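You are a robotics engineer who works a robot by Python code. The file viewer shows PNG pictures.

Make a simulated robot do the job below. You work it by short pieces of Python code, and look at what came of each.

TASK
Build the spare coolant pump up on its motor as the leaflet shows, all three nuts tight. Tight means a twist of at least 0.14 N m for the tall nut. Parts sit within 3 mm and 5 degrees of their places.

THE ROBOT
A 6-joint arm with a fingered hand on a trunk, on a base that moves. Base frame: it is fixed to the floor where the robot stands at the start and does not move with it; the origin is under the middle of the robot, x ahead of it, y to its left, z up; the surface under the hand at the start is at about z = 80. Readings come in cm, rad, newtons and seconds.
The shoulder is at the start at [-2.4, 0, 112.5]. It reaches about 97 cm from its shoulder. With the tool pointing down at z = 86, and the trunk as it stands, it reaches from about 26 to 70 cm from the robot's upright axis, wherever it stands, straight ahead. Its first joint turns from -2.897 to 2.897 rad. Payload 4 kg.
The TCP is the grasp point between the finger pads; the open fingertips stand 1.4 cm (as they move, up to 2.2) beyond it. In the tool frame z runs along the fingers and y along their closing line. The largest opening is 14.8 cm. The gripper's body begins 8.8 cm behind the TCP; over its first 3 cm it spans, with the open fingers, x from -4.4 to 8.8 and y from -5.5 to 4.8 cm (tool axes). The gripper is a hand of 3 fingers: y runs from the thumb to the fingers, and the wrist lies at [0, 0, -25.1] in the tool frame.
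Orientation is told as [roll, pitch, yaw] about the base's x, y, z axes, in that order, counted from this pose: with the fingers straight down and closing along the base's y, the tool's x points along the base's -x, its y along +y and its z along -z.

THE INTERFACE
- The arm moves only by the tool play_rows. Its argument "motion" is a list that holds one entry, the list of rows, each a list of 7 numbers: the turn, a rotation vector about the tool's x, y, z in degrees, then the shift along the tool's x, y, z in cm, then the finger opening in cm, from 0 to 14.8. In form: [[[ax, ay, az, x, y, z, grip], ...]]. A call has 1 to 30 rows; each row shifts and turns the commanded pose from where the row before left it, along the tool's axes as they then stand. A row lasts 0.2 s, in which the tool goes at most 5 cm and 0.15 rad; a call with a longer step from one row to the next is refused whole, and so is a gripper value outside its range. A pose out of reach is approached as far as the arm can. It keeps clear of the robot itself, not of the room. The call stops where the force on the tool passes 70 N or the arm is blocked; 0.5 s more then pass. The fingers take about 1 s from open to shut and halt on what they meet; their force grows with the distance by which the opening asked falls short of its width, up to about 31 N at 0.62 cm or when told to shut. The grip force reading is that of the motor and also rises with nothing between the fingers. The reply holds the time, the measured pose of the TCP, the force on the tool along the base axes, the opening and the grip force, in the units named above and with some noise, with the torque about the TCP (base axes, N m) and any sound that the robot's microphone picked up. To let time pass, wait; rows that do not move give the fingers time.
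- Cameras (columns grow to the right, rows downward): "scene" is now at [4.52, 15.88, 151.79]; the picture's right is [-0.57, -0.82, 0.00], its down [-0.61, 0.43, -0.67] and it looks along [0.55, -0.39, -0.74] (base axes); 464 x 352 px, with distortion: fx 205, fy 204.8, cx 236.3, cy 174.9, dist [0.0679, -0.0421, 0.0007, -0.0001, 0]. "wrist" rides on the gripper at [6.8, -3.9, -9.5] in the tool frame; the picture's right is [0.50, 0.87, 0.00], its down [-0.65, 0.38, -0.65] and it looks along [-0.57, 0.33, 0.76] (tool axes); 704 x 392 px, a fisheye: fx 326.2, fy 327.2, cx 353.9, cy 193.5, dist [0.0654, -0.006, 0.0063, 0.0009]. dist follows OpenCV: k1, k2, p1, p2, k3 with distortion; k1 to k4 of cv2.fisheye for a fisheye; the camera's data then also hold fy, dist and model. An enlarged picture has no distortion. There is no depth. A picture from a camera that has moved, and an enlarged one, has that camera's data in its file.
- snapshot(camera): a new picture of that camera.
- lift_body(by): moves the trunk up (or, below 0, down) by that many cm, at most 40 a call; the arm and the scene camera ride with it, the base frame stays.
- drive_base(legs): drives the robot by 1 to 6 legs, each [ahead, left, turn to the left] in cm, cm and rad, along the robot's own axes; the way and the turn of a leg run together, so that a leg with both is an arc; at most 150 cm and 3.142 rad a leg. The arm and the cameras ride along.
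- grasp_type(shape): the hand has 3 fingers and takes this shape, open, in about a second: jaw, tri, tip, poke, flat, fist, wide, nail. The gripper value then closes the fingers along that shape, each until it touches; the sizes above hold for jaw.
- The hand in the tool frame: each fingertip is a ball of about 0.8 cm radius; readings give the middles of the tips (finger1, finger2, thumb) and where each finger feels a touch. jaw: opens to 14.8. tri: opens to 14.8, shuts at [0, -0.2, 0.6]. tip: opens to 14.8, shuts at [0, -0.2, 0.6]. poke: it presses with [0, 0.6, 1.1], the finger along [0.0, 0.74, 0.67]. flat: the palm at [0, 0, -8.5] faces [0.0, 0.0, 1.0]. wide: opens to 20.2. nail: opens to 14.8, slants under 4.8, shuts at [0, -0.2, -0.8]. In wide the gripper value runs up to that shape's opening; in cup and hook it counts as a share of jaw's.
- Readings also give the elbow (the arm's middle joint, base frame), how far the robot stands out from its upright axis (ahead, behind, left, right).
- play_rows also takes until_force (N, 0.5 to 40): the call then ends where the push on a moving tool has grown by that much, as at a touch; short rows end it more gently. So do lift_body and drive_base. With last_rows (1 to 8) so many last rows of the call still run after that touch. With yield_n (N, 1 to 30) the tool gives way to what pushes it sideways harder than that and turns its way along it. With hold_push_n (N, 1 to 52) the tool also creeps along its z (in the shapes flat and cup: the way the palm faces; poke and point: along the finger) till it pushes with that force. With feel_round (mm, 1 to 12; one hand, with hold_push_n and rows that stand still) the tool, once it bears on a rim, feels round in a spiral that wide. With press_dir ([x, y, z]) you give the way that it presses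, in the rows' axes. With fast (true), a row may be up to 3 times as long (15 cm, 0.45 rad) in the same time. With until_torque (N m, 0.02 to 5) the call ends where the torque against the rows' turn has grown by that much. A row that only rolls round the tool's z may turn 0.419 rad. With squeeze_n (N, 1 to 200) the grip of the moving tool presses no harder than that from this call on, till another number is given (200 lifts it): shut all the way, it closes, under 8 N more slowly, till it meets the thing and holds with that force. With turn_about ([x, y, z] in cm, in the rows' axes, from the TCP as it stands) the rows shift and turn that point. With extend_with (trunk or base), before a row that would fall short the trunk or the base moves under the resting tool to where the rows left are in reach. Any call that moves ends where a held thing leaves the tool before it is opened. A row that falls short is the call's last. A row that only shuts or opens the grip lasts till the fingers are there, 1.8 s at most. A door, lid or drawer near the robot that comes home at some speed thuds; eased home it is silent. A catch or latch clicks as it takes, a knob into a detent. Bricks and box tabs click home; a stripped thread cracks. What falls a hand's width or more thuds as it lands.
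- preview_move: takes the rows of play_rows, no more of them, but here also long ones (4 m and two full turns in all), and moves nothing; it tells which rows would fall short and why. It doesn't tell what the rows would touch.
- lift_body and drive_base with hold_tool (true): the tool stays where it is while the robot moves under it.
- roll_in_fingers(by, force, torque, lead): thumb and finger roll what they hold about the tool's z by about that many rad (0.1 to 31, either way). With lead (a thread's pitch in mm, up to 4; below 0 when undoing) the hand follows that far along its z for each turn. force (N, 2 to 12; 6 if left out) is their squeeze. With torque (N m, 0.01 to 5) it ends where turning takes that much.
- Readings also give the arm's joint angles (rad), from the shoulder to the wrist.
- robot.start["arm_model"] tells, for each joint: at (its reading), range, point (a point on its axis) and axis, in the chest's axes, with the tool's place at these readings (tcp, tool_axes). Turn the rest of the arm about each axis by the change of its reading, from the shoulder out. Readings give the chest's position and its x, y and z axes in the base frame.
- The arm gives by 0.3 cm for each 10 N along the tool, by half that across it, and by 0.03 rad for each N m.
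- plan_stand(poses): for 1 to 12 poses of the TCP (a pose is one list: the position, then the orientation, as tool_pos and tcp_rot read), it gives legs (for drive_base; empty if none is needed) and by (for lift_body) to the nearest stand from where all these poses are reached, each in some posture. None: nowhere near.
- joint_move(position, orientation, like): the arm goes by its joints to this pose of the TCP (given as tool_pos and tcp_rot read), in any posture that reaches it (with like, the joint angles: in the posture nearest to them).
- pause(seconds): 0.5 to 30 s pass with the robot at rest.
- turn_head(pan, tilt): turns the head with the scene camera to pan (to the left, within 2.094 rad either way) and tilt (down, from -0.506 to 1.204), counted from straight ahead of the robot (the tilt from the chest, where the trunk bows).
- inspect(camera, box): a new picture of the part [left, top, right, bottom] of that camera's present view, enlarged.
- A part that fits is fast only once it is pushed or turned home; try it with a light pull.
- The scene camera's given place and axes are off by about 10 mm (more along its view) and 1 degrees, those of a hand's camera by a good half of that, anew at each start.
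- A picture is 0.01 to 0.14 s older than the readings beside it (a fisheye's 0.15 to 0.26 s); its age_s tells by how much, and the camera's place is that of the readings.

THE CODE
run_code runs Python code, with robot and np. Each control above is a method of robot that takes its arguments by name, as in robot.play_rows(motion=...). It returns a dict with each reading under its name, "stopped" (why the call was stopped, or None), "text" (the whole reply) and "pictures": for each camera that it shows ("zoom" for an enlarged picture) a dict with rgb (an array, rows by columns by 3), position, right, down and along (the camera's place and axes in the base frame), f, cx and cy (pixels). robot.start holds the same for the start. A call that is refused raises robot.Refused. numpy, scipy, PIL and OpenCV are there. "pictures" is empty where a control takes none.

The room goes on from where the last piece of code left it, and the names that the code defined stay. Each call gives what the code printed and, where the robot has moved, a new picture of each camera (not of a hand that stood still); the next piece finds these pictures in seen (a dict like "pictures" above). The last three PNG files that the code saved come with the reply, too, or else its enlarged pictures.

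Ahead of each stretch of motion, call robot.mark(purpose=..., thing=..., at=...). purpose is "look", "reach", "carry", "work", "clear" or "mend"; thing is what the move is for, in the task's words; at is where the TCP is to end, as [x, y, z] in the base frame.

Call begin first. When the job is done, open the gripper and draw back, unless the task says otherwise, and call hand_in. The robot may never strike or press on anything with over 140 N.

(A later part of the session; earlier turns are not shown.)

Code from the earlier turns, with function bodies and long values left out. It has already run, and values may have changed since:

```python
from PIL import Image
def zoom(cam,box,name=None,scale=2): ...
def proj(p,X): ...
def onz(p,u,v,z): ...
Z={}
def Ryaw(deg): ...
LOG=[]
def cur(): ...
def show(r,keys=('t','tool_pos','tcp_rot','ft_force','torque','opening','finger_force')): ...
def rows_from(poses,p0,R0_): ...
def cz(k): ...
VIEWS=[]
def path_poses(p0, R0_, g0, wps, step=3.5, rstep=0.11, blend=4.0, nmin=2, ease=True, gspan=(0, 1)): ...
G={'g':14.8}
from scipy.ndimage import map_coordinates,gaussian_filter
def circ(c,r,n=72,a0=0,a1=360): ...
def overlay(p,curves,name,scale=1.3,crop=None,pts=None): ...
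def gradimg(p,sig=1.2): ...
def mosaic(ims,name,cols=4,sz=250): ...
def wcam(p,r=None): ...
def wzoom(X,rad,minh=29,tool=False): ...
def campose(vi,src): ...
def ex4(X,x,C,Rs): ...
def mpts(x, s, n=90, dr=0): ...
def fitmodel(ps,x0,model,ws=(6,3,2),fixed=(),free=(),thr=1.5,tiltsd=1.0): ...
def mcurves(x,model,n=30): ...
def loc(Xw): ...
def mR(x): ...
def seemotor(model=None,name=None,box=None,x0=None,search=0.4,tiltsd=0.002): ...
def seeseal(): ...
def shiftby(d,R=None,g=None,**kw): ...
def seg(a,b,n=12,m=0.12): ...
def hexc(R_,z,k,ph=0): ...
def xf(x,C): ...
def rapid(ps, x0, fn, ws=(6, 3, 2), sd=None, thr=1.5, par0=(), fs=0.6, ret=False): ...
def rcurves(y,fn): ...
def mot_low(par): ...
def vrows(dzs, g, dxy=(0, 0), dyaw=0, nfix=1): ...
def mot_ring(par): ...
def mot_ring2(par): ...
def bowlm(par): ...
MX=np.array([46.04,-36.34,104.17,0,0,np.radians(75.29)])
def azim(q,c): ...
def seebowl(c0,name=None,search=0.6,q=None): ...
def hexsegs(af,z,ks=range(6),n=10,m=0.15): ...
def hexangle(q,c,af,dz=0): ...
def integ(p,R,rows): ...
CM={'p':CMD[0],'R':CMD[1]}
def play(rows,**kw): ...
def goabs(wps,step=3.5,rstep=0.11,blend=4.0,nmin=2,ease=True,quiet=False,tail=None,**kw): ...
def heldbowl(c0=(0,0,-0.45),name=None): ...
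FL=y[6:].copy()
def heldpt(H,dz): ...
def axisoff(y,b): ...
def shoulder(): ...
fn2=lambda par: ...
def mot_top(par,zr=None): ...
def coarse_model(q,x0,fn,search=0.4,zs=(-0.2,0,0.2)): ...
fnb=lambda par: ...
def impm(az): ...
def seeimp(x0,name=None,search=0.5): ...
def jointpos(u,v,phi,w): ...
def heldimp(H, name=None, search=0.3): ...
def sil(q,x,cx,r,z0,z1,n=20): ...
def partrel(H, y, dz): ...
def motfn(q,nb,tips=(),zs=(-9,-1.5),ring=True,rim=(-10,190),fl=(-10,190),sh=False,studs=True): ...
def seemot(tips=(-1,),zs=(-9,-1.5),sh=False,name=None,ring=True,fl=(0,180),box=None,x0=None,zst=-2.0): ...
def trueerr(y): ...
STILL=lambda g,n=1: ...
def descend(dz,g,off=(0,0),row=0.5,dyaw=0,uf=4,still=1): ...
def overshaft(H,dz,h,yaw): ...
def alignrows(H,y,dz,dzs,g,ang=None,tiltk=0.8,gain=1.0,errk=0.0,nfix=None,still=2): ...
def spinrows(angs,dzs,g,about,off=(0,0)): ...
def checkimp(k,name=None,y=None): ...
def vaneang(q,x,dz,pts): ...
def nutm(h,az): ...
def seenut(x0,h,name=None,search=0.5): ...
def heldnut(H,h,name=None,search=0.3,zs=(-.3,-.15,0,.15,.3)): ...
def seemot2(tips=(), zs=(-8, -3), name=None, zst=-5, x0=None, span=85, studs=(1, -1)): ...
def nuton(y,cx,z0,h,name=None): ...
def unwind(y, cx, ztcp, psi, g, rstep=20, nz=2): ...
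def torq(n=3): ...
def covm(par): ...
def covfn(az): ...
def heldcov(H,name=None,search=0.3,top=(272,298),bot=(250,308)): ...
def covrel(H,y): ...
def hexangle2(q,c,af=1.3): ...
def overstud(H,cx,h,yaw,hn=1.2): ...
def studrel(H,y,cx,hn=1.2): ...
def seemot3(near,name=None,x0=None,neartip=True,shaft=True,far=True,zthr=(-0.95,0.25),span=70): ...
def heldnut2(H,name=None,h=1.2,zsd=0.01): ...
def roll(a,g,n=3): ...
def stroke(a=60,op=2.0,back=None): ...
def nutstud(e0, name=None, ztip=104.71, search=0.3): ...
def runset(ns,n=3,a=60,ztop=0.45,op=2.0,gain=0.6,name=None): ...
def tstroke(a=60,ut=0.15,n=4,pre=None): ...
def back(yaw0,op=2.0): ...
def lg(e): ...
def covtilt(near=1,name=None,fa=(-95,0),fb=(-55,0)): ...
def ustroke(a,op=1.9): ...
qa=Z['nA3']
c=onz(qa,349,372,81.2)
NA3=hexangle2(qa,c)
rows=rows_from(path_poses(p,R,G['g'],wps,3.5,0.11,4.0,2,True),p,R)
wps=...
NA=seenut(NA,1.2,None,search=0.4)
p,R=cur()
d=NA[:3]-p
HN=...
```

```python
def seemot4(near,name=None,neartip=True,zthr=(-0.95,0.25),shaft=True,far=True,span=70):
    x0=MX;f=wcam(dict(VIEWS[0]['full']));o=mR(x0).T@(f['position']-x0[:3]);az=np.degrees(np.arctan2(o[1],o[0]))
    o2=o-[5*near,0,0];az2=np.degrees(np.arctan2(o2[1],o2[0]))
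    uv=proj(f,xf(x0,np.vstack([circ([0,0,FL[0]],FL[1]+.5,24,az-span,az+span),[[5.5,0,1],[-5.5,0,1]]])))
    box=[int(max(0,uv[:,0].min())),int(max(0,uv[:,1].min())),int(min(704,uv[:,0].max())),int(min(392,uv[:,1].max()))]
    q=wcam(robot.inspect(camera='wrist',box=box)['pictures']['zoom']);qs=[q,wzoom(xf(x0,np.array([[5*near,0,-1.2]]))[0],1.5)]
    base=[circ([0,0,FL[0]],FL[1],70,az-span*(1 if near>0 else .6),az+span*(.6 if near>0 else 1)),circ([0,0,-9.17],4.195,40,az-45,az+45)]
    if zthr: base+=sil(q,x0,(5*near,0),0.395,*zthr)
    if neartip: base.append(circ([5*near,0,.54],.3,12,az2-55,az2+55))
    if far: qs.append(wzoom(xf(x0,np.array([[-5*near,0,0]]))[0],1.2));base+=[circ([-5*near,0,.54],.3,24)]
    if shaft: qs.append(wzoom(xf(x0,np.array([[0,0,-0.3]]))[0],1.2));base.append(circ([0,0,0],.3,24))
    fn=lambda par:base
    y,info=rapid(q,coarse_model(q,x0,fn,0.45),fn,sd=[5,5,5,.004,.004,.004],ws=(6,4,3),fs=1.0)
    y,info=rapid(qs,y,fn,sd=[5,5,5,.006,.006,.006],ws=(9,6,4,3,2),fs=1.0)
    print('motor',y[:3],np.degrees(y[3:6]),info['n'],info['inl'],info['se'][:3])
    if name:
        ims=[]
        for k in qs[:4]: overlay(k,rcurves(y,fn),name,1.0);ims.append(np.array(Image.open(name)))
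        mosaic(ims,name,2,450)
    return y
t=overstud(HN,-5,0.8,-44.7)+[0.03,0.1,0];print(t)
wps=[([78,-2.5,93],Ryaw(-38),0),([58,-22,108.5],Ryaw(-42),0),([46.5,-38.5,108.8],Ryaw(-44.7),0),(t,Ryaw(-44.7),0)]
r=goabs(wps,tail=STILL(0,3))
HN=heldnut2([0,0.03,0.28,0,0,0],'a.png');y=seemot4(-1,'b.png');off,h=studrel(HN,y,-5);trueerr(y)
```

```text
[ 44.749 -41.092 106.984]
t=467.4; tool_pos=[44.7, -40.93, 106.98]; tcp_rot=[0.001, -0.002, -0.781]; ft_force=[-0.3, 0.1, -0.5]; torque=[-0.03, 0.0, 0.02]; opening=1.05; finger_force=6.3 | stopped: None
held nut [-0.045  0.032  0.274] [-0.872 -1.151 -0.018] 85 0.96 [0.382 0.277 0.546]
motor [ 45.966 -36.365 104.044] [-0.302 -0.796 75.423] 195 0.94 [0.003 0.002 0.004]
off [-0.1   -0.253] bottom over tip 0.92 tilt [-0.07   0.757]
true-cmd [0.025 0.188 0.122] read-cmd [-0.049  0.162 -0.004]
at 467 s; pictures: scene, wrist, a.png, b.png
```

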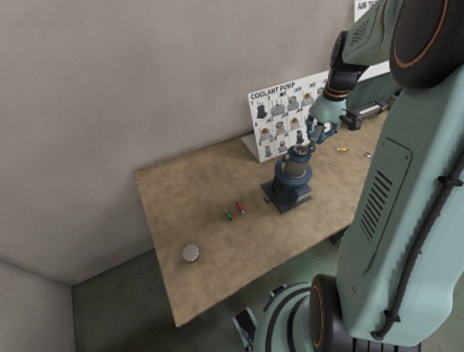

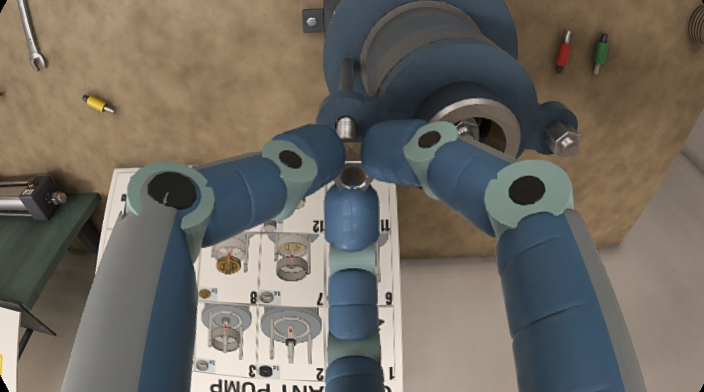

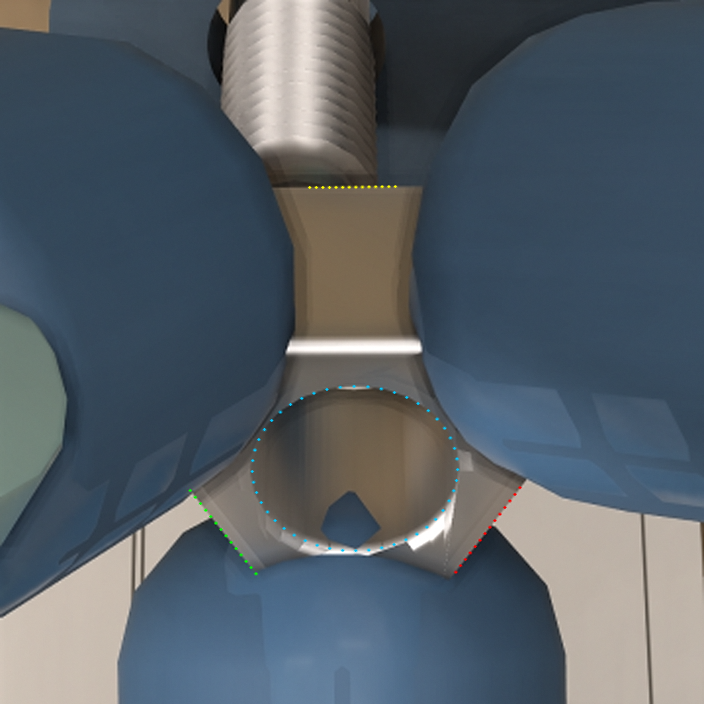

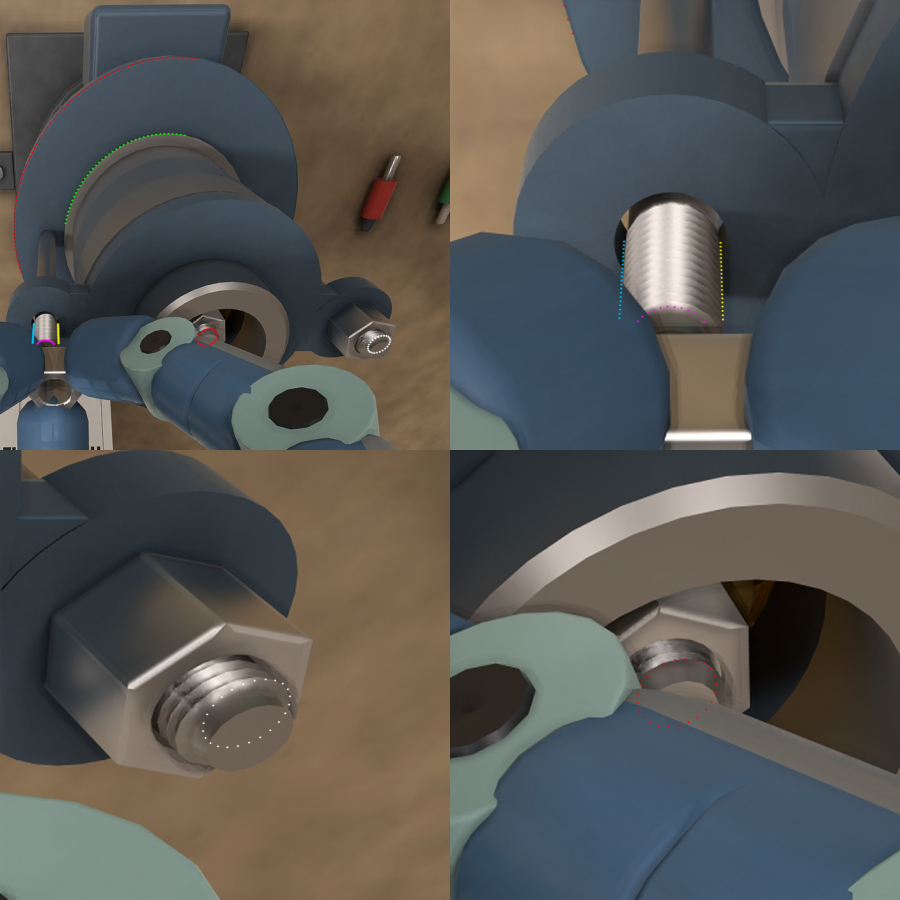

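```python
CV=np.array([-0.007,-0.012,-1.15,0,0,np.radians(-0.72)])
def seemot5(near,name=None,zthr=(-0.95,0.2),far=True,span=70,x0=None):
    x0=MX if x0 is None else x0;f=wcam(dict(VIEWS[0]['full']));o=mR(x0).T@(f['position']-x0[:3]);az=np.degrees(np.arctan2(o[1],o[0]))
    o2=o-[5*near,0,0];azn=np.degrees(np.arctan2(o2[1],o2[0]));o3=o+[5*near,0,0];azf=np.degrees(np.arctan2(o3[1],o3[0]))
    uv=proj(f,xf(x0,np.vstack([circ([0,0,FL[0]],FL[1]+.5,24,az-span,az+span),[[6.5,0,1],[-6.5,0,1]]])))
    box=[int(max(0,uv[:,0].min())),int(max(0,uv[:,1].min())),int(min(704,uv[:,0].max())),int(min(392,uv[:,1].max()))]
    q=wcam(robot.inspect(camera='wrist',box=box)['pictures']['zoom']);qs=[q,wzoom(xf(x0,np.array([[5*near,0,-1.2]]))[0],1.7)]
    s=near;rg=lambda c,a,b:(c+s*a,c+s*b) if s>0 else (c+s*b,c+s*a)
    base=[circ([0,0,FL[0]],FL[1],70,*rg(az,-70,40)),circ([0,0,-9.17],4.195,40,az-45,az+45)]
    cov=[circ([0,0,0],3.8,50,*rg(az,-25,85)),circ([0,0,-.8],3.8,30,az-25,az+25),circ([5*near,0,0],1.3,24,*rg(azn,-70,35)),circ([5*near,0,-.8],1.3,20,*rg(azn,-50,35)),circ([0,0,1.8],1.495,20,*rg(az,10,100))]
    if far: cov+=[circ([-5*near,0,0],1.3,20,*rg(azf,25,80)),circ([-5*near,0,-.8],1.3,16,*rg(azf,25,70))];qs.append(wzoom(xf(x0,np.array([[-5*near,0,-.6]]))[0],1.7))
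    base+=[xf(CV,C) for C in cov]
    if zthr: base+=sil(q,x0,(5*near,0),0.395,*zthr)
    fn=lambda par:base
    y,info=rapid(q,coarse_model(q,x0,fn,0.45),fn,sd=[5,5,5,.003,.003,.004],ws=(6,4,3),fs=1.0)
    y,info=rapid(qs,y,fn,sd=[5,5,5,.005,.005,.006],ws=(9,6,4,3,2),fs=1.0)
    print('motor',y[:3],np.degrees(y[3:6]),info['n'],info['inl'],info['se'][:3])
    if name:
        ims=[];ex=[circ([5*t,0,.54*abs(t)],.3,24) for t in(-1,0,1)]
        for k in qs[:3]: overlay(k,rcurves(y,lambda par:base+ex),name,1.0);ims.append(np.array(Image.open(name)))
        mosaic(ims,name,3,500)
    return y
y=seemot5(-1,'b.png');off,h=studrel(HN,y,-5);trueerr(y)
```

```text
motor [ 46.081 -36.394 104.177] [-0.082  0.075 75.225] 374 0.98 [0.003 0.002 0.006]
off [ 0.021 -0.283] bottom over tip 0.78 tilt [0.149 1.627]
true-cmd [-0.09   0.216 -0.011] read-cmd [-0.049  0.162 -0.004]
at 467 s; pictures: b.png
```

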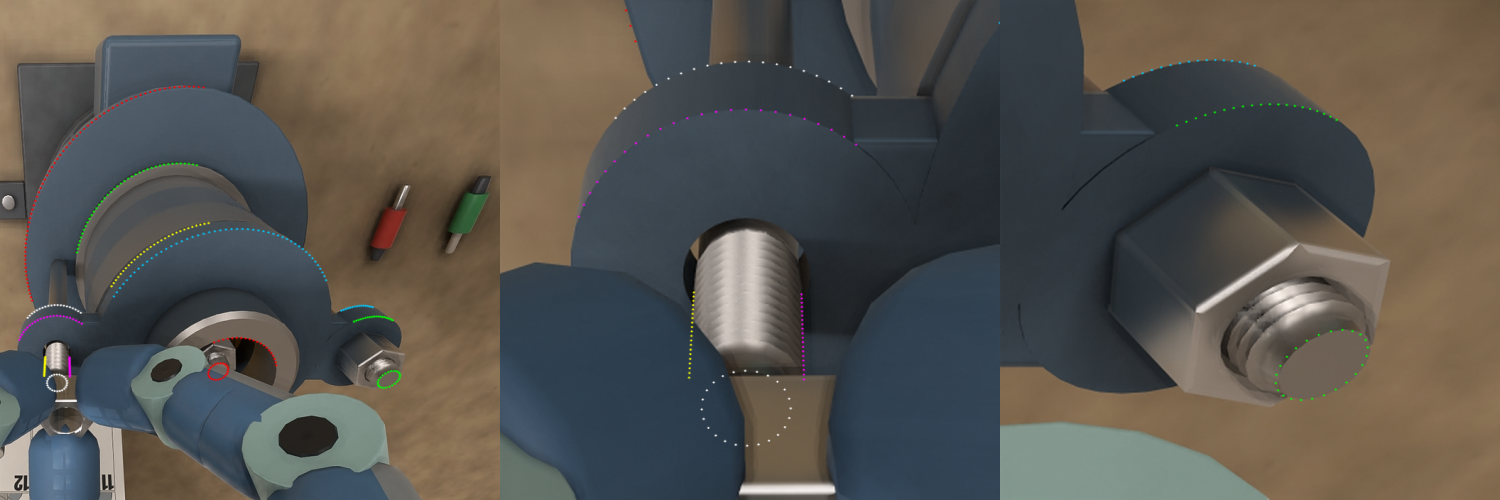

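```python
r=play(vrows([-0.2,-0.2,-0.1,0,0],0,off*0.62,nfix=3),until_force=3);show(r)
HN=heldnut2([0,0.03,0.28,0,0,0],'a.png');y=seemot5(-1,'b.png',zthr=(-0.95,0.0));off,h=studrel(HN,y,-5);trueerr(y)
```

```text
t=468.7; tool_pos=[44.61, -41.17, 106.62]; tcp_rot=[0.001, -0.002, -0.781]; ft_force=[-0.5, 0.4, 0.3]; torque=[-0.03, -0.03, 0.05]; opening=1.05; finger_force=6.4 | stopped: None
held nut [-0.044  0.032  0.274] [-0.846 -1.1    0.02 ] 78 0.96 [0.389 0.288 0.615]
motor [ 45.988 -36.303 104.314] [-0.124  0.031 75.234] 360 0.99 [0.003 0.002 0.006]
off [0.018 0.048] bottom over tip 0.28 tilt [0.09  1.529]
true-cmd [-0.099  0.06  -0.008] read-cmd [-0.151  0.097  0.136]
at 469 s; pictures: scene, wrist, a.png, b.png
```

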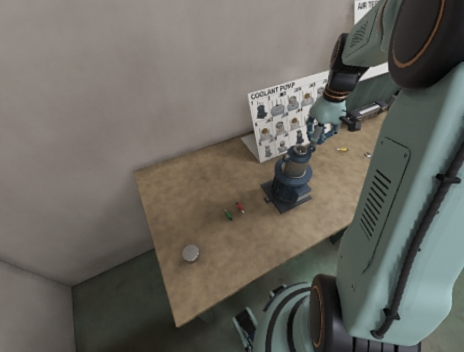

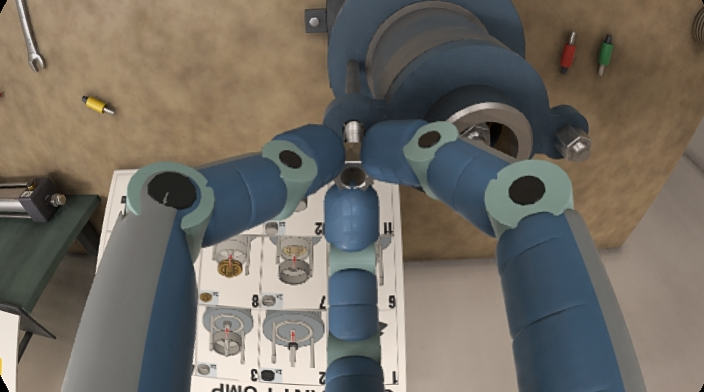

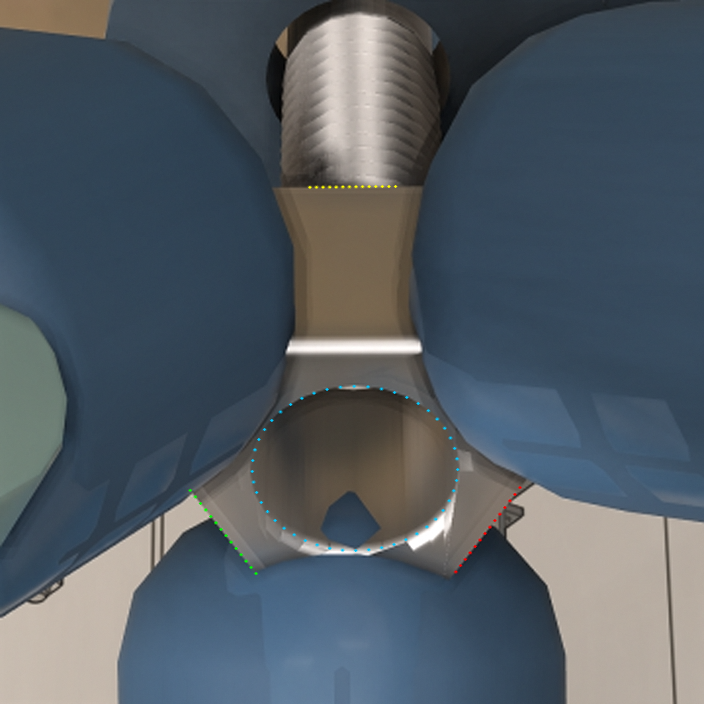

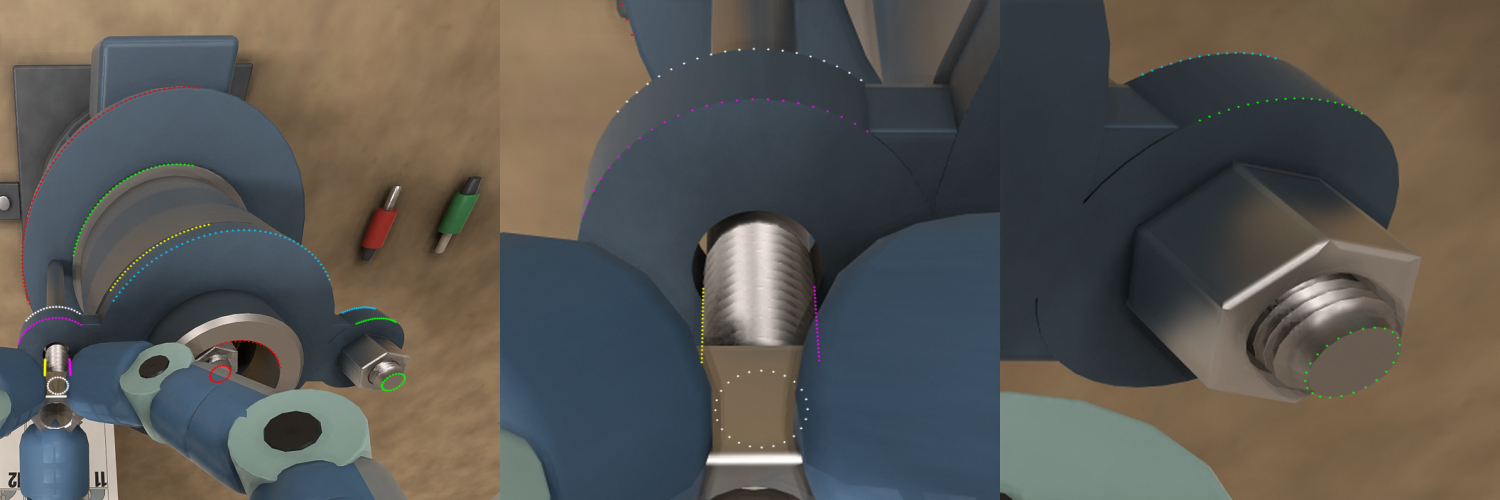

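```python
b=heldpt(HN,1.2)
angs=[0,0,0,0]+list(np.linspace(0,59,8)[1:])+[59,59,59,59]
dzs=[-0.15,-0.15,-0.15,-0.2]+[-0.09]*7+[-0.1,-0.1,-0.1,0]
p,R=cur()
r=play(spinrows(angs,dzs,0,p,off=(0.0,0.025)),until_force=2.5);lg(LOG[-1]);print(r['stopped'],r['joint_angles'] if 'joint_angles' in r else '')
HN=heldnut2([0,0,0.25,0,0,0],'a.png',zsd=0.2)
zoom('scene',[292,130,328,166],'c.png',1.3)
```

```text
472.2 15 {'until_force': 2.5} yaw 14.1 z 105.0 F [0.2, 1.3, -0.8] T [0.01, -0.02, 0.01] op 1.02 5.7 
    az [ 28. 153. -92.] r [1.12 1.32 1.14] z [0.65 0.64 0.53] touch [[0.52, 0.29, 0.62], [-0.66, 0.36, 0.54], [-0.03, -0.59, 0.48]] []
stopped in row 15: the force on the tool changed by as much as was asked; the commanded pose now lies on the row's line, as far along as the tool got 
held nut [-0.066  0.05   0.296] [-0.193 -0.415  0.781] 85 0.99 [0.349 0.26  0.532]
at 472 s; pictures: scene, wrist, a.png, c.png
```

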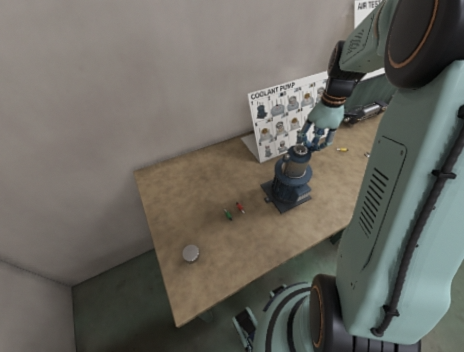

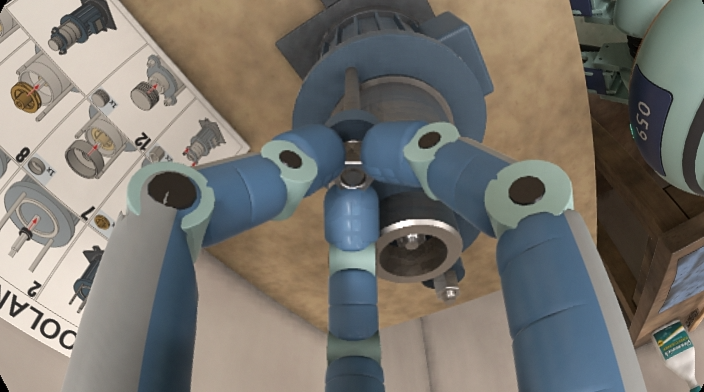

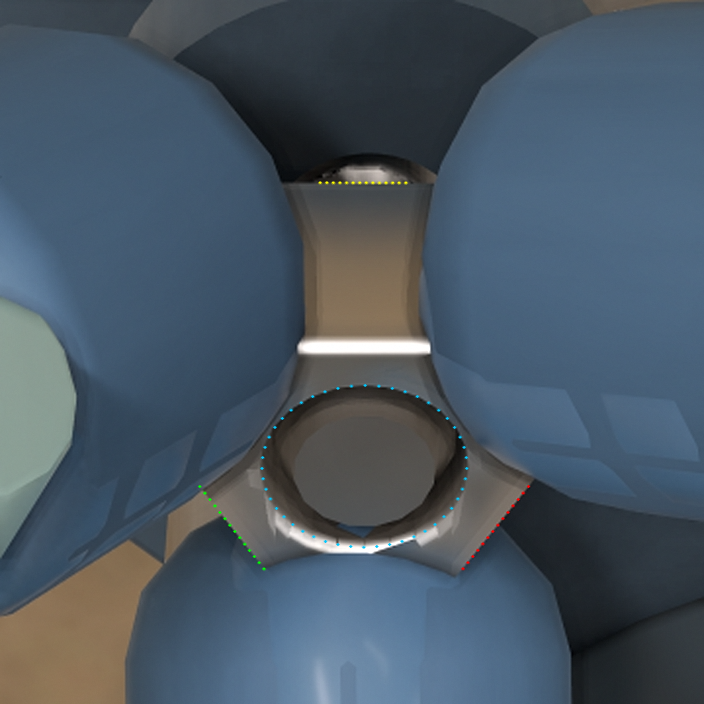

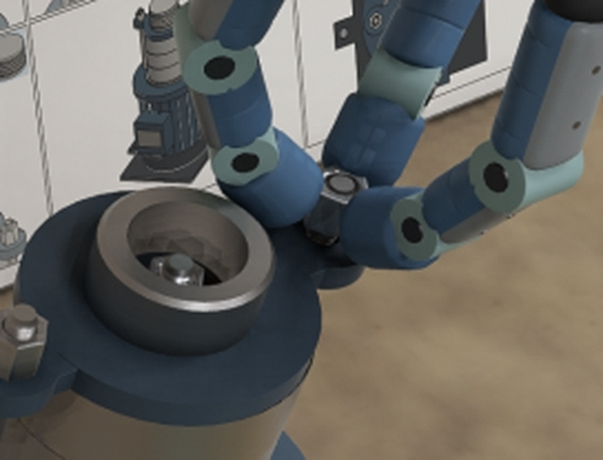

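```python
robot.mark(purpose='work',thing='second small nut',at=[44.8,-41.2,104.5])
rows=[[0,0,0,-0.02,0.02,0.04,0]]+roll(59,0)+[[0,0,0,0,0,0,2.0]]+roll(-60,2.0)+stroke()+stroke()+STILL(2.0,1)
r=play(rows,squeeze_n=8);show(r)
ns=nutstud(0.06,'a.png')
for k in range(3):
    if r['stopped'] or abs(ns[0])>0.3 or abs(ns[1])>0.3 or r.get('touch'): break
    e=ns[6];ns,r=runset(ns,ztop=0.38,name='a.png');print(r.get('touch'))
    if ns[6]-e<0.04: break
```

```text
t=481.3; tool_pos=[44.72, -41.28, 104.96]; tcp_rot=[0.006, 0.001, 0.27]; ft_force=[0.1, 0.3, 0.7]; torque=[-0.01, 0.01, 0.03]; opening=2.01; finger_force=0.0 | stopped: None
nut in tool [-0.112  0.033  0.295] ang -8.5 tip proud 0.081 gap 0.429 0.98
t=489.9; tool_pos=[44.85, -41.18, 105.03]; tcp_rot=[0.009, -0.001, 0.265]; ft_force=[-0.1, -0.4, 0.3]; torque=[0.05, 0.02, 0.0]; opening=1.99; finger_force=0.1 | stopped: None
nut in tool [0.07  0.12  0.429] ang -12.4 tip proud 0.158 gap 0.352 0.97
None
t=498.8; tool_pos=[44.71, -41.21, 105.0]; tcp_rot=[0.006, 0.003, 0.262]; ft_force=[-0.4, -0.8, 0.0]; torque=[0.0, 0.01, -0.01]; opening=1.95; finger_force=0.1 | stopped: None
nut in tool [-0.086  0.041  0.424] ang -15.3 tip proud 0.198 gap 0.312 0.99
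None
t=507.4; tool_pos=[44.71, -41.23, 105.01]; tcp_rot=[0.006, 0.001, 0.264]; ft_force=[-0.4, 0.1, -0.4]; torque=[0.0, -0.01, 0.02]; opening=1.9; finger_force=0.1 | stopped: None
nut in tool [ 0.273 -0.083  0.494] ang -10.8 tip proud 0.209 gap 0.301 0.98
None
at 507 s; pictures: scene, wrist, a.png
```

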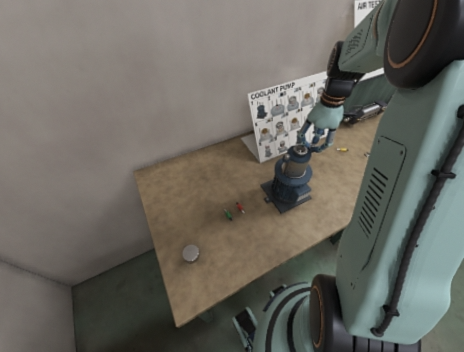

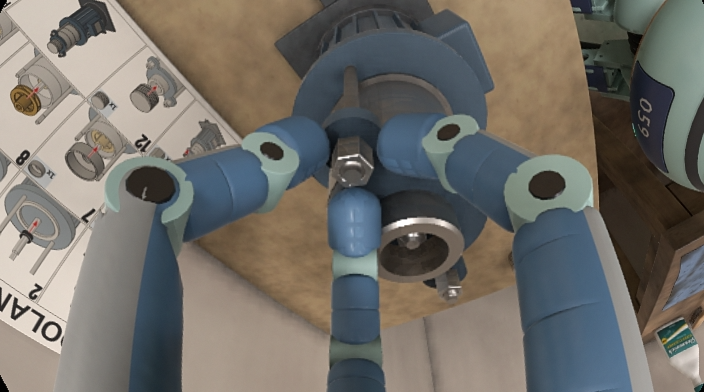

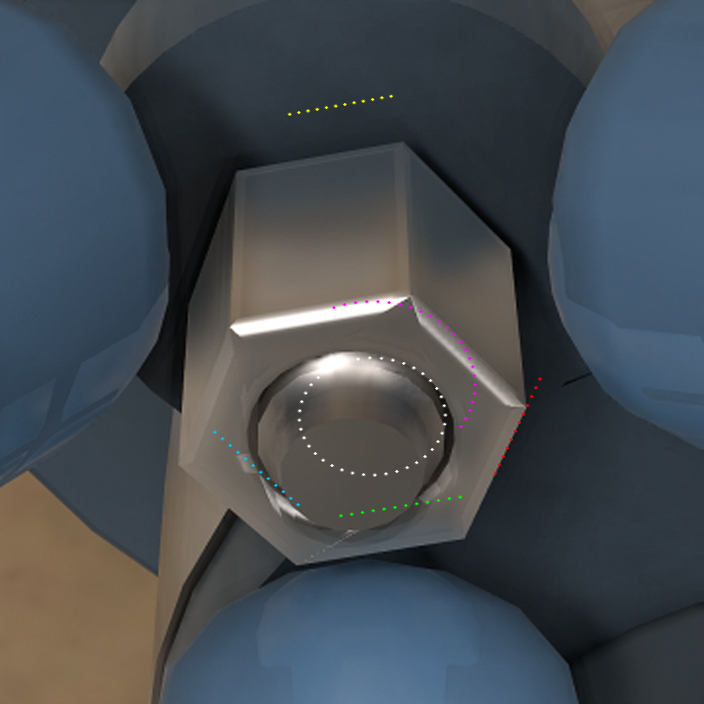

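```python
def escore(q,gx,gy,cs,cap=15):
    s=0
    for C in cs:
        uv=proj(q,C);t=np.gradient(uv,axis=0);n=np.stack([t[:,1],-t[:,0]],1);n/=np.linalg.norm(n,axis=1)[:,None];i=np.round(uv).astype(int).clip(0,703)
        s+=np.sqrt(np.minimum(np.linalg.norm(gx[i[:,1],i[:,0]]*n[:,:1]+gy[i[:,1],i[:,0]]*n[:,1:],axis=1),cap)).sum()
    return s
def nutstud(e0,name=None,ztip=104.71,search=0.28):
    p,R=cur();zt=p[2]-ztip;c=np.array([0,0,zt+e0]);q=wzoom(c+[0,0,0.4],1.35,tool=True);gx,gy=gradimg(q,1.5)
    def mod(a):
        k0=int(np.floor(((-30-a)%360)/60));return hexsegs(1.3,0,n=10,m=0.15)+hexsegs(1.3,1.2,ks=[k0],n=12,m=.15)+[circ([0,0,0],0.43,20,-90-a,30-a)],k0
    best=(-1,)
    for a in np.arange(-30,30,4.0):
        cs,k0=mod(a);x=coarse_model(q,np.r_[c,0,0,np.radians(a)],lambda par:cs,search,zs=(0,));sc=escore(q,gx,gy,[xf(x,C) for C in cs])
        if sc>best[0]: best=(sc,x,a)
    x=best[1];a=best[2];cs,k0=mod(a)
    hx=hexsegs(1.3,0,ks=[k0+2,k0+3,k0+4],n=12,m=0.15)+hexsegs(1.3,1.2,ks=[k0],n=12,m=.2)+[circ([0,0,0],0.43,24,-90-a,30-a)]
    x,_=rapid(q,x,lambda par:hx,sd=[5,5,.06,.004,.004,.3],ws=(10,6,4,3),fs=1.2)
    es=np.arange(e0-0.08,e0+0.081,0.004);sc=[escore(q,gx,gy,[xf(x,circ([0,0,-e],0.3,60))],3) for e in es];e1=es[np.argmax(gaussian_filter(np.array(sc),1.5))]
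    fn=lambda par:hx+[circ([0,0,-par[0]],0.3,40)]
    y,info=rapid(q,x,fn,sd=[5,5,.06,.004,.004,.3,.2],ws=(3,2.5),fs=1.2,par0=(e1,),thr=0.6)
    print('nut in tool',y[:3].round(3),'ang',round((np.degrees(y[5])+30)%60-30,1),'tip proud',round(y[6],3),'(',round(e1,3),') gap',round(0.518-y[6],3),info['inl'])
    if name: overlay(q,[xf(y,C) for C in fn(y[6:])],name,1.0)
    return y
import time;t_=time.time();ns=nutstud(0.26,'a.png');print(time.time()-t_)
```

```text
nut in tool [ 0.02  -0.038  0.481] ang -10.8 tip proud 0.279 ( 0.28 ) gap 0.239 0.99
3.277240037918091
at 507 s; pictures: a.png
```

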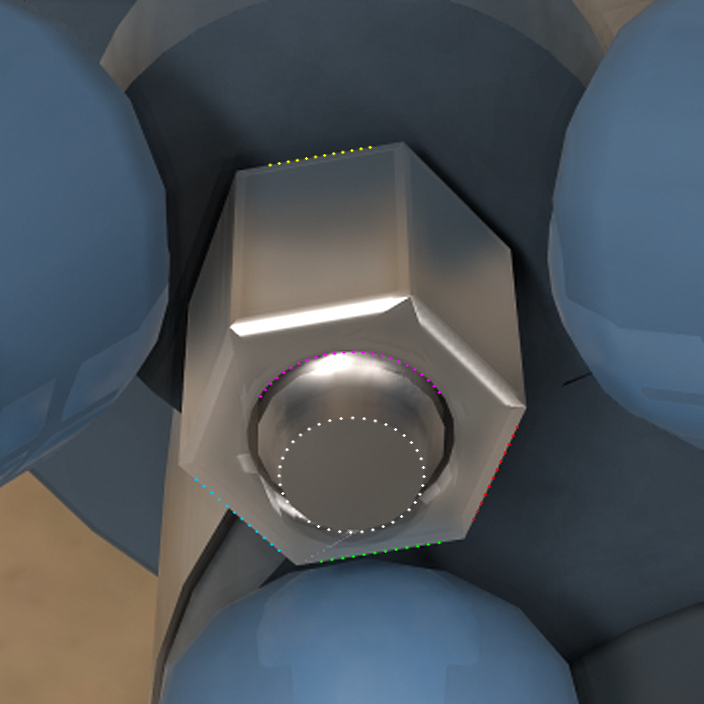

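```python
for k in range(3):
    e=ns[6];ns,r=runset(ns,ztop=0.38,name='a.png');print(r.get('touch'))
    if r['stopped'] or abs(ns[0])>0.3 or abs(ns[1])>0.3 or r.get('touch') or ns[6]-e<0.035: break
zoom('scene',[292,130,328,166],'c.png',1.3)
```

```text
t=516.0; tool_pos=[44.7, -41.18, 104.8]; tcp_rot=[0.007, -0.001, 0.268]; ft_force=[-0.1, -0.1, -0.6]; torque=[0.03, -0.03, 0.03]; opening=2.03; finger_force=0.0 | stopped: None
nut in tool [-0.024 -0.022  0.39 ] ang -11.3 tip proud 0.332 ( 0.333 ) gap 0.186 1.0
None
t=525.4; tool_pos=[44.71, -41.21, 104.84]; tcp_rot=[0.002, 0.001, 0.267]; ft_force=[-0.5, 0.4, 0.0]; torque=[-0.01, -0.02, -0.02]; opening=2.07; finger_force=0.0 | stopped: None
nut in tool [-0.021  0.007  0.497] ang -12.4 tip proud 0.396 ( 0.399 ) gap 0.122 1.0
None
t=535.0; tool_pos=[44.83, -41.02, 104.7]; tcp_rot=[0.004, 0.002, 0.269]; ft_force=[-0.2, -0.8, -0.4]; torque=[0.0, -0.01, 0.03]; opening=2.15; finger_force=0.0 | stopped: None
nut in tool [-0.    -0.013  0.371] ang -8.1 tip proud 0.441 ( 0.446 ) gap 0.077 0.99
None
at 535 s; pictures: scene, wrist, a.png, c.png
```

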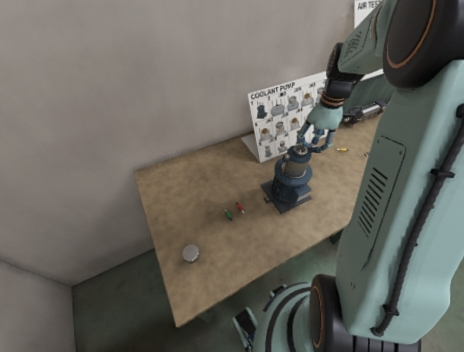

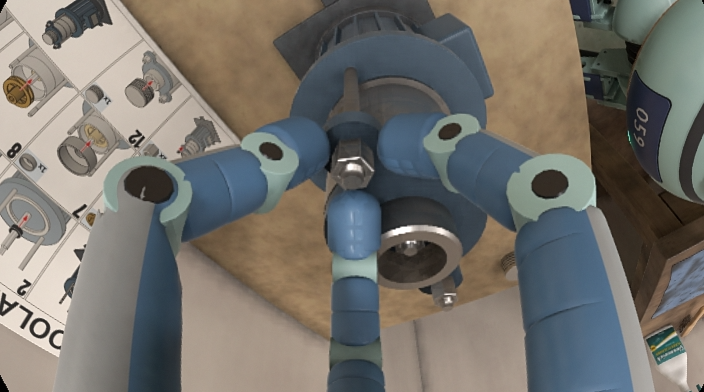

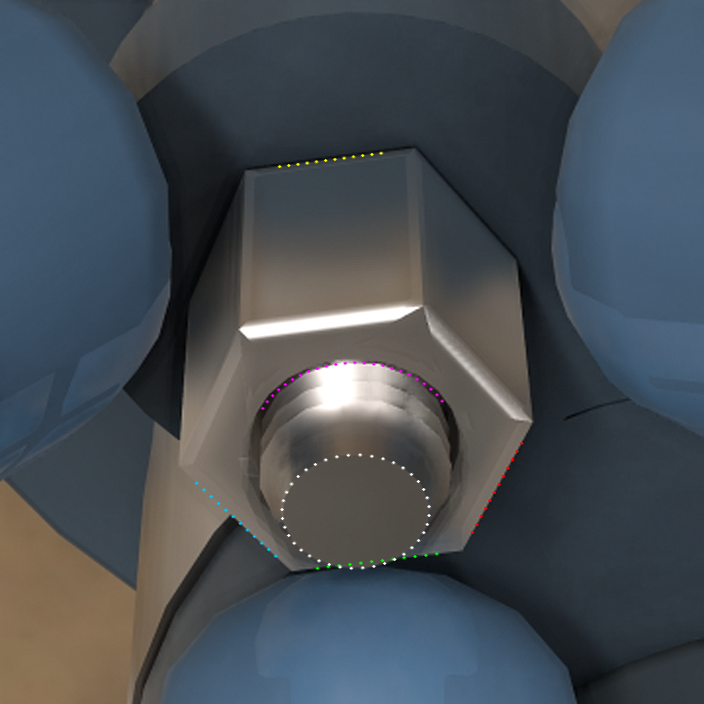

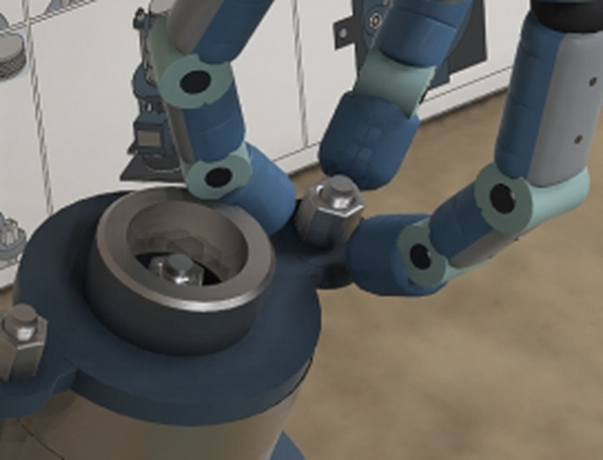

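```python
rows=[[0,0,0,0,0,0.08,2.0]]+stroke(60,2.0)+stroke(60,2.0)+[[0,0,0,0,0,0,0]]+roll(59,0)+[[0,0,0,0,0,0,0],[0,0,0,0,0,0,1.9]]+roll(-56,1.9)+STILL(1.9,1)
r=play(rows,squeeze_n=8);lg(LOG[-1])
ns=nutstud(0.505,'a.png')
```

```text
544.5 27 {'squeeze_n': 8} yaw 12.1 z 104.61 F [0.6, 0.0, 0.6] T [0.0, -0.01, 0.02] op 1.82 0.0 
    az [ 27. 151. -89.] r [1.7  1.71 1.68] z [0.66 0.58 0.54] touch None []
nut in tool [-0.111  0.027  0.435] ang -13.7 tip proud 0.503 ( 0.509 ) gap 0.015 1.0
at 545 s; pictures: scene, wrist, a.png
```

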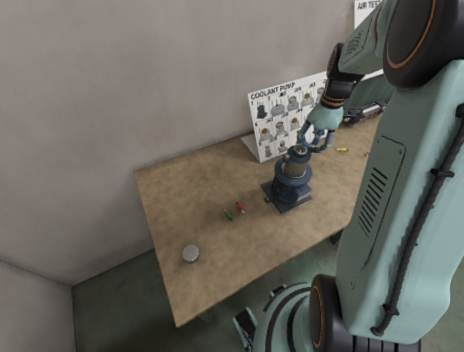

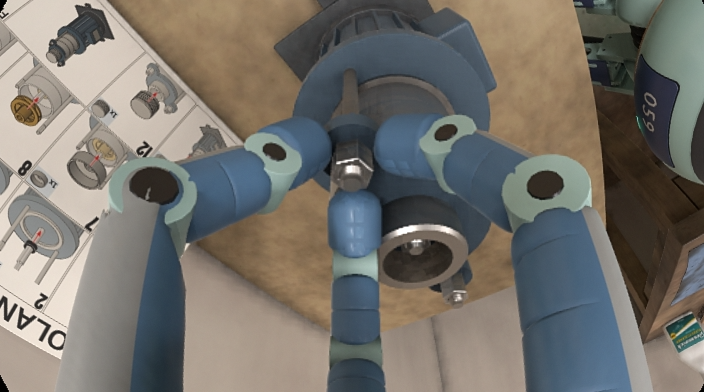

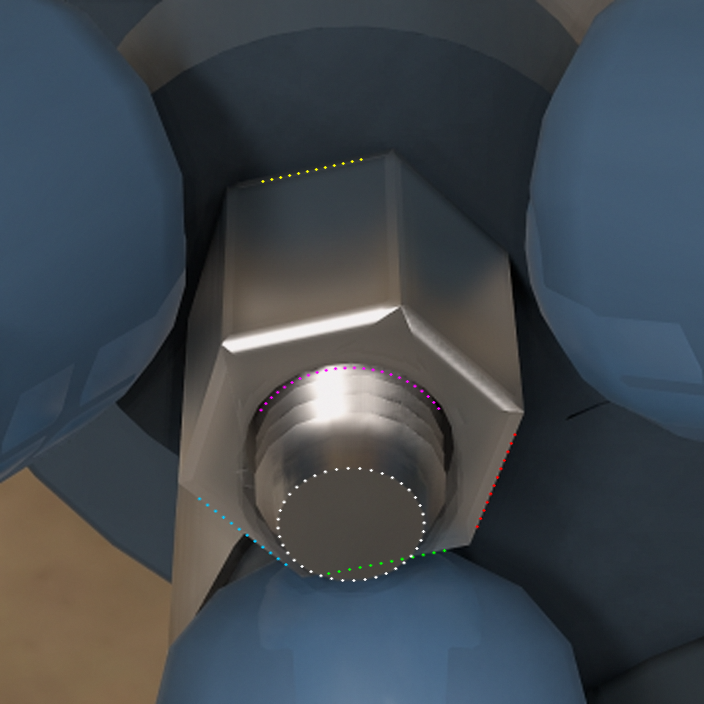

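```python
def tighten(steps,target=0.21,pre=None,sq=18,name='a.png'):
    r=play((pre or [])+[[0,0,0,0,0,0,0]]+STILL(0,1),squeeze_n=sq);lg(LOG[-1]);ims=[]
    for a in steps:
        r=play(roll(a,0,max(2,int(round(a/4.5))))+STILL(0,2),until_torque=max(0.07,target+0.01-r['torque'][2]));lg(LOG[-1]);print('    ',r['stopped'])
        ims.append(wzoom([0,0,0.8],1.3,tool=True)['rgb'])
        if r['stopped'] or r['torque'][2]>target: break
    mosaic(ims,name,3,400);return r
r=tighten([22,18,16],pre=[[0,0,0,-0.06,0.01,0.1,1.9],[0,0,0,0,0,0,1.9]])
```

```text
546.0 4 {'squeeze_n': 18} yaw 12.0 z 104.43 F [0.7, 0.0, -0.3] T [-0.02, -0.03, -0.01] op 0.97 12.4 
    az [ 33. 155. -86.] r [1.18 1.24 1.21] z [0.58 0.6  0.47] touch [[0.48, 0.36, 0.5], [-0.6, 0.3, 0.58], [0.09, -0.69, 0.6]] []
548.5 7 {'until_torque': 0.23} yaw -9.7 z 104.46 F [-0.5, -2.6, 0.1] T [-0.05, -0.02, 0.03] op 0.96 17.7 
    az [ 32. 152. -93.] r [1.17 1.19 1.28] z [0.52 0.49 0.65] touch [[0.48, 0.39, 0.57], [-0.6, 0.15, 0.45], [0.08, -0.7, 0.57]] []
     None
549.8 6 {'until_torque': 0.19} yaw -27.8 z 104.44 F [-0.2, 0.5, 0.1] T [-0.02, 0.0, 0.04] op 0.96 18.3 
    az [ 27. 152. -90.] r [1.12 1.19 1.18] z [0.49 0.49 0.45] touch [[0.54, 0.43, 0.47], [-0.61, 0.27, 0.48], [0.15, -0.74, 0.52]] []
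     None
551.1 6 {'until_torque': 0.18} yaw -43.6 z 104.54 F [-3.2, -2.0, -0.4] T [-0.03, 0.06, 0.12] op 0.96 17.6 
    az [ 27. 152. -88.] r [1.12 1.19 1.24] z [0.49 0.49 0.6 ] touch [[0.51, 0.34, 0.51], [-0.56, 0.19, 0.56], [0.05, -0.87, 0.54]] []
     None
at 551 s; pictures: scene, wrist, a.png
```

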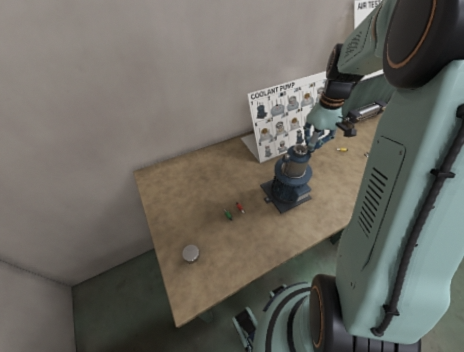

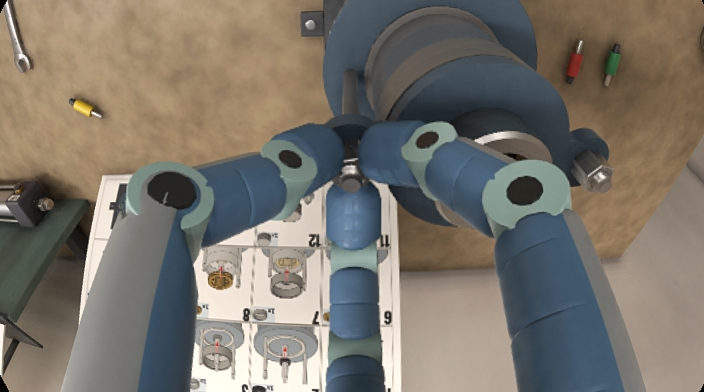

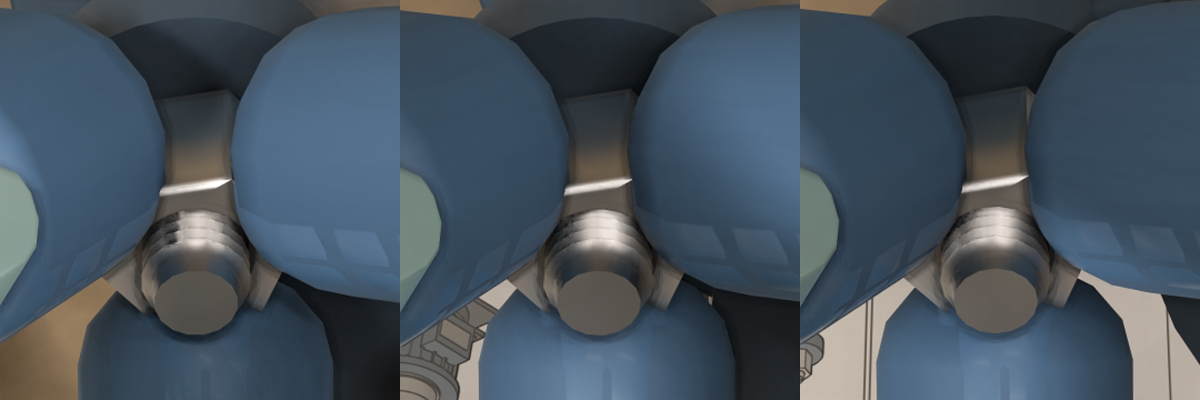

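```python
r=play(back(14,1.85)+STILL(1.85,1));lg(LOG[-1])
ns=nutstud(0.525,'b.png')
r=tighten([14,14,12,12],sq=20)
```

```text
553.4 5 {} yaw 13.9 z 104.53 F [-0.3, 0.2, 0.3] T [-0.01, -0.01, 0.0] op 1.95 0.0 
    az [ 29. 147. -89.] r [1.64 1.64 1.69] z [0.61 0.46 0.62] touch None []
nut in tool [ 0.086 -0.06   0.357] ang -13.8 tip proud 0.52 ( 0.529 ) gap -0.002 1.0
556.8 2 {'squeeze_n': 20} yaw 13.9 z 104.48 F [0.3, -0.3, 1.0] T [-0.03, 0.0, 0.03] op 1.11 12.9 
    az [ 29. 150. -89.] r [1.17 0.97 1.27] z [0.52 0.45 0.51] touch [[0.57, 0.42, 0.52], [-0.49, 0.17, 0.61], [0.13, -0.86, 0.51]] []
557.9 5 {'until_torque': 0.19} yaw 0.2 z 104.49 F [2.3, -1.0, -0.1] T [-0.03, -0.05, 0.09] op 1.08 19.8 
    az [ 29. 141. -89.] r [1.09 0.88 1.27] z [0.49 0.51 0.51] touch [[0.67, 0.41, 0.49], [-0.36, 0.21, 0.46], [0.15, -0.78, 0.53]] []
     None
559.2 5 {'until_torque': 0.13} yaw -13.6 z 104.5 F [4.3, -0.5, 0.3] T [-0.02, 0.0, 0.15] op 1.1 20.0 
    az [ 30. 147. -89.] r [1.21 0.98 1.27] z [0.52 0.52 0.51] touch [[0.58, 0.54, 0.54], [-0.5, 0.25, 0.47], [0.07, -0.73, 0.5]] []
     None
560.7 5 {'until_torque': 0.07} yaw -25.8 z 104.91 F [4.0, -5.9, 6.2] T [0.0, 0.0, 0.04] op 0.44 3.5 
    az [ 146. -135.  -92.] r [0.97 0.78 1.14] z [-0.13  0.2   0.53] touch None []
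     None
561.8 5 {'until_torque': 0.18} yaw -37.8 z 104.87 F [0.9, -6.9, 6.6] T [-0.08, 0.0, 0.04] op 0.33 20.1 
    az [ 156. -135.  -92.] r [0.99 0.95 1.14] z [-0.13  0.35  0.53] touch None []
     None
at 562 s; pictures: scene, wrist, b.png, a.png
```

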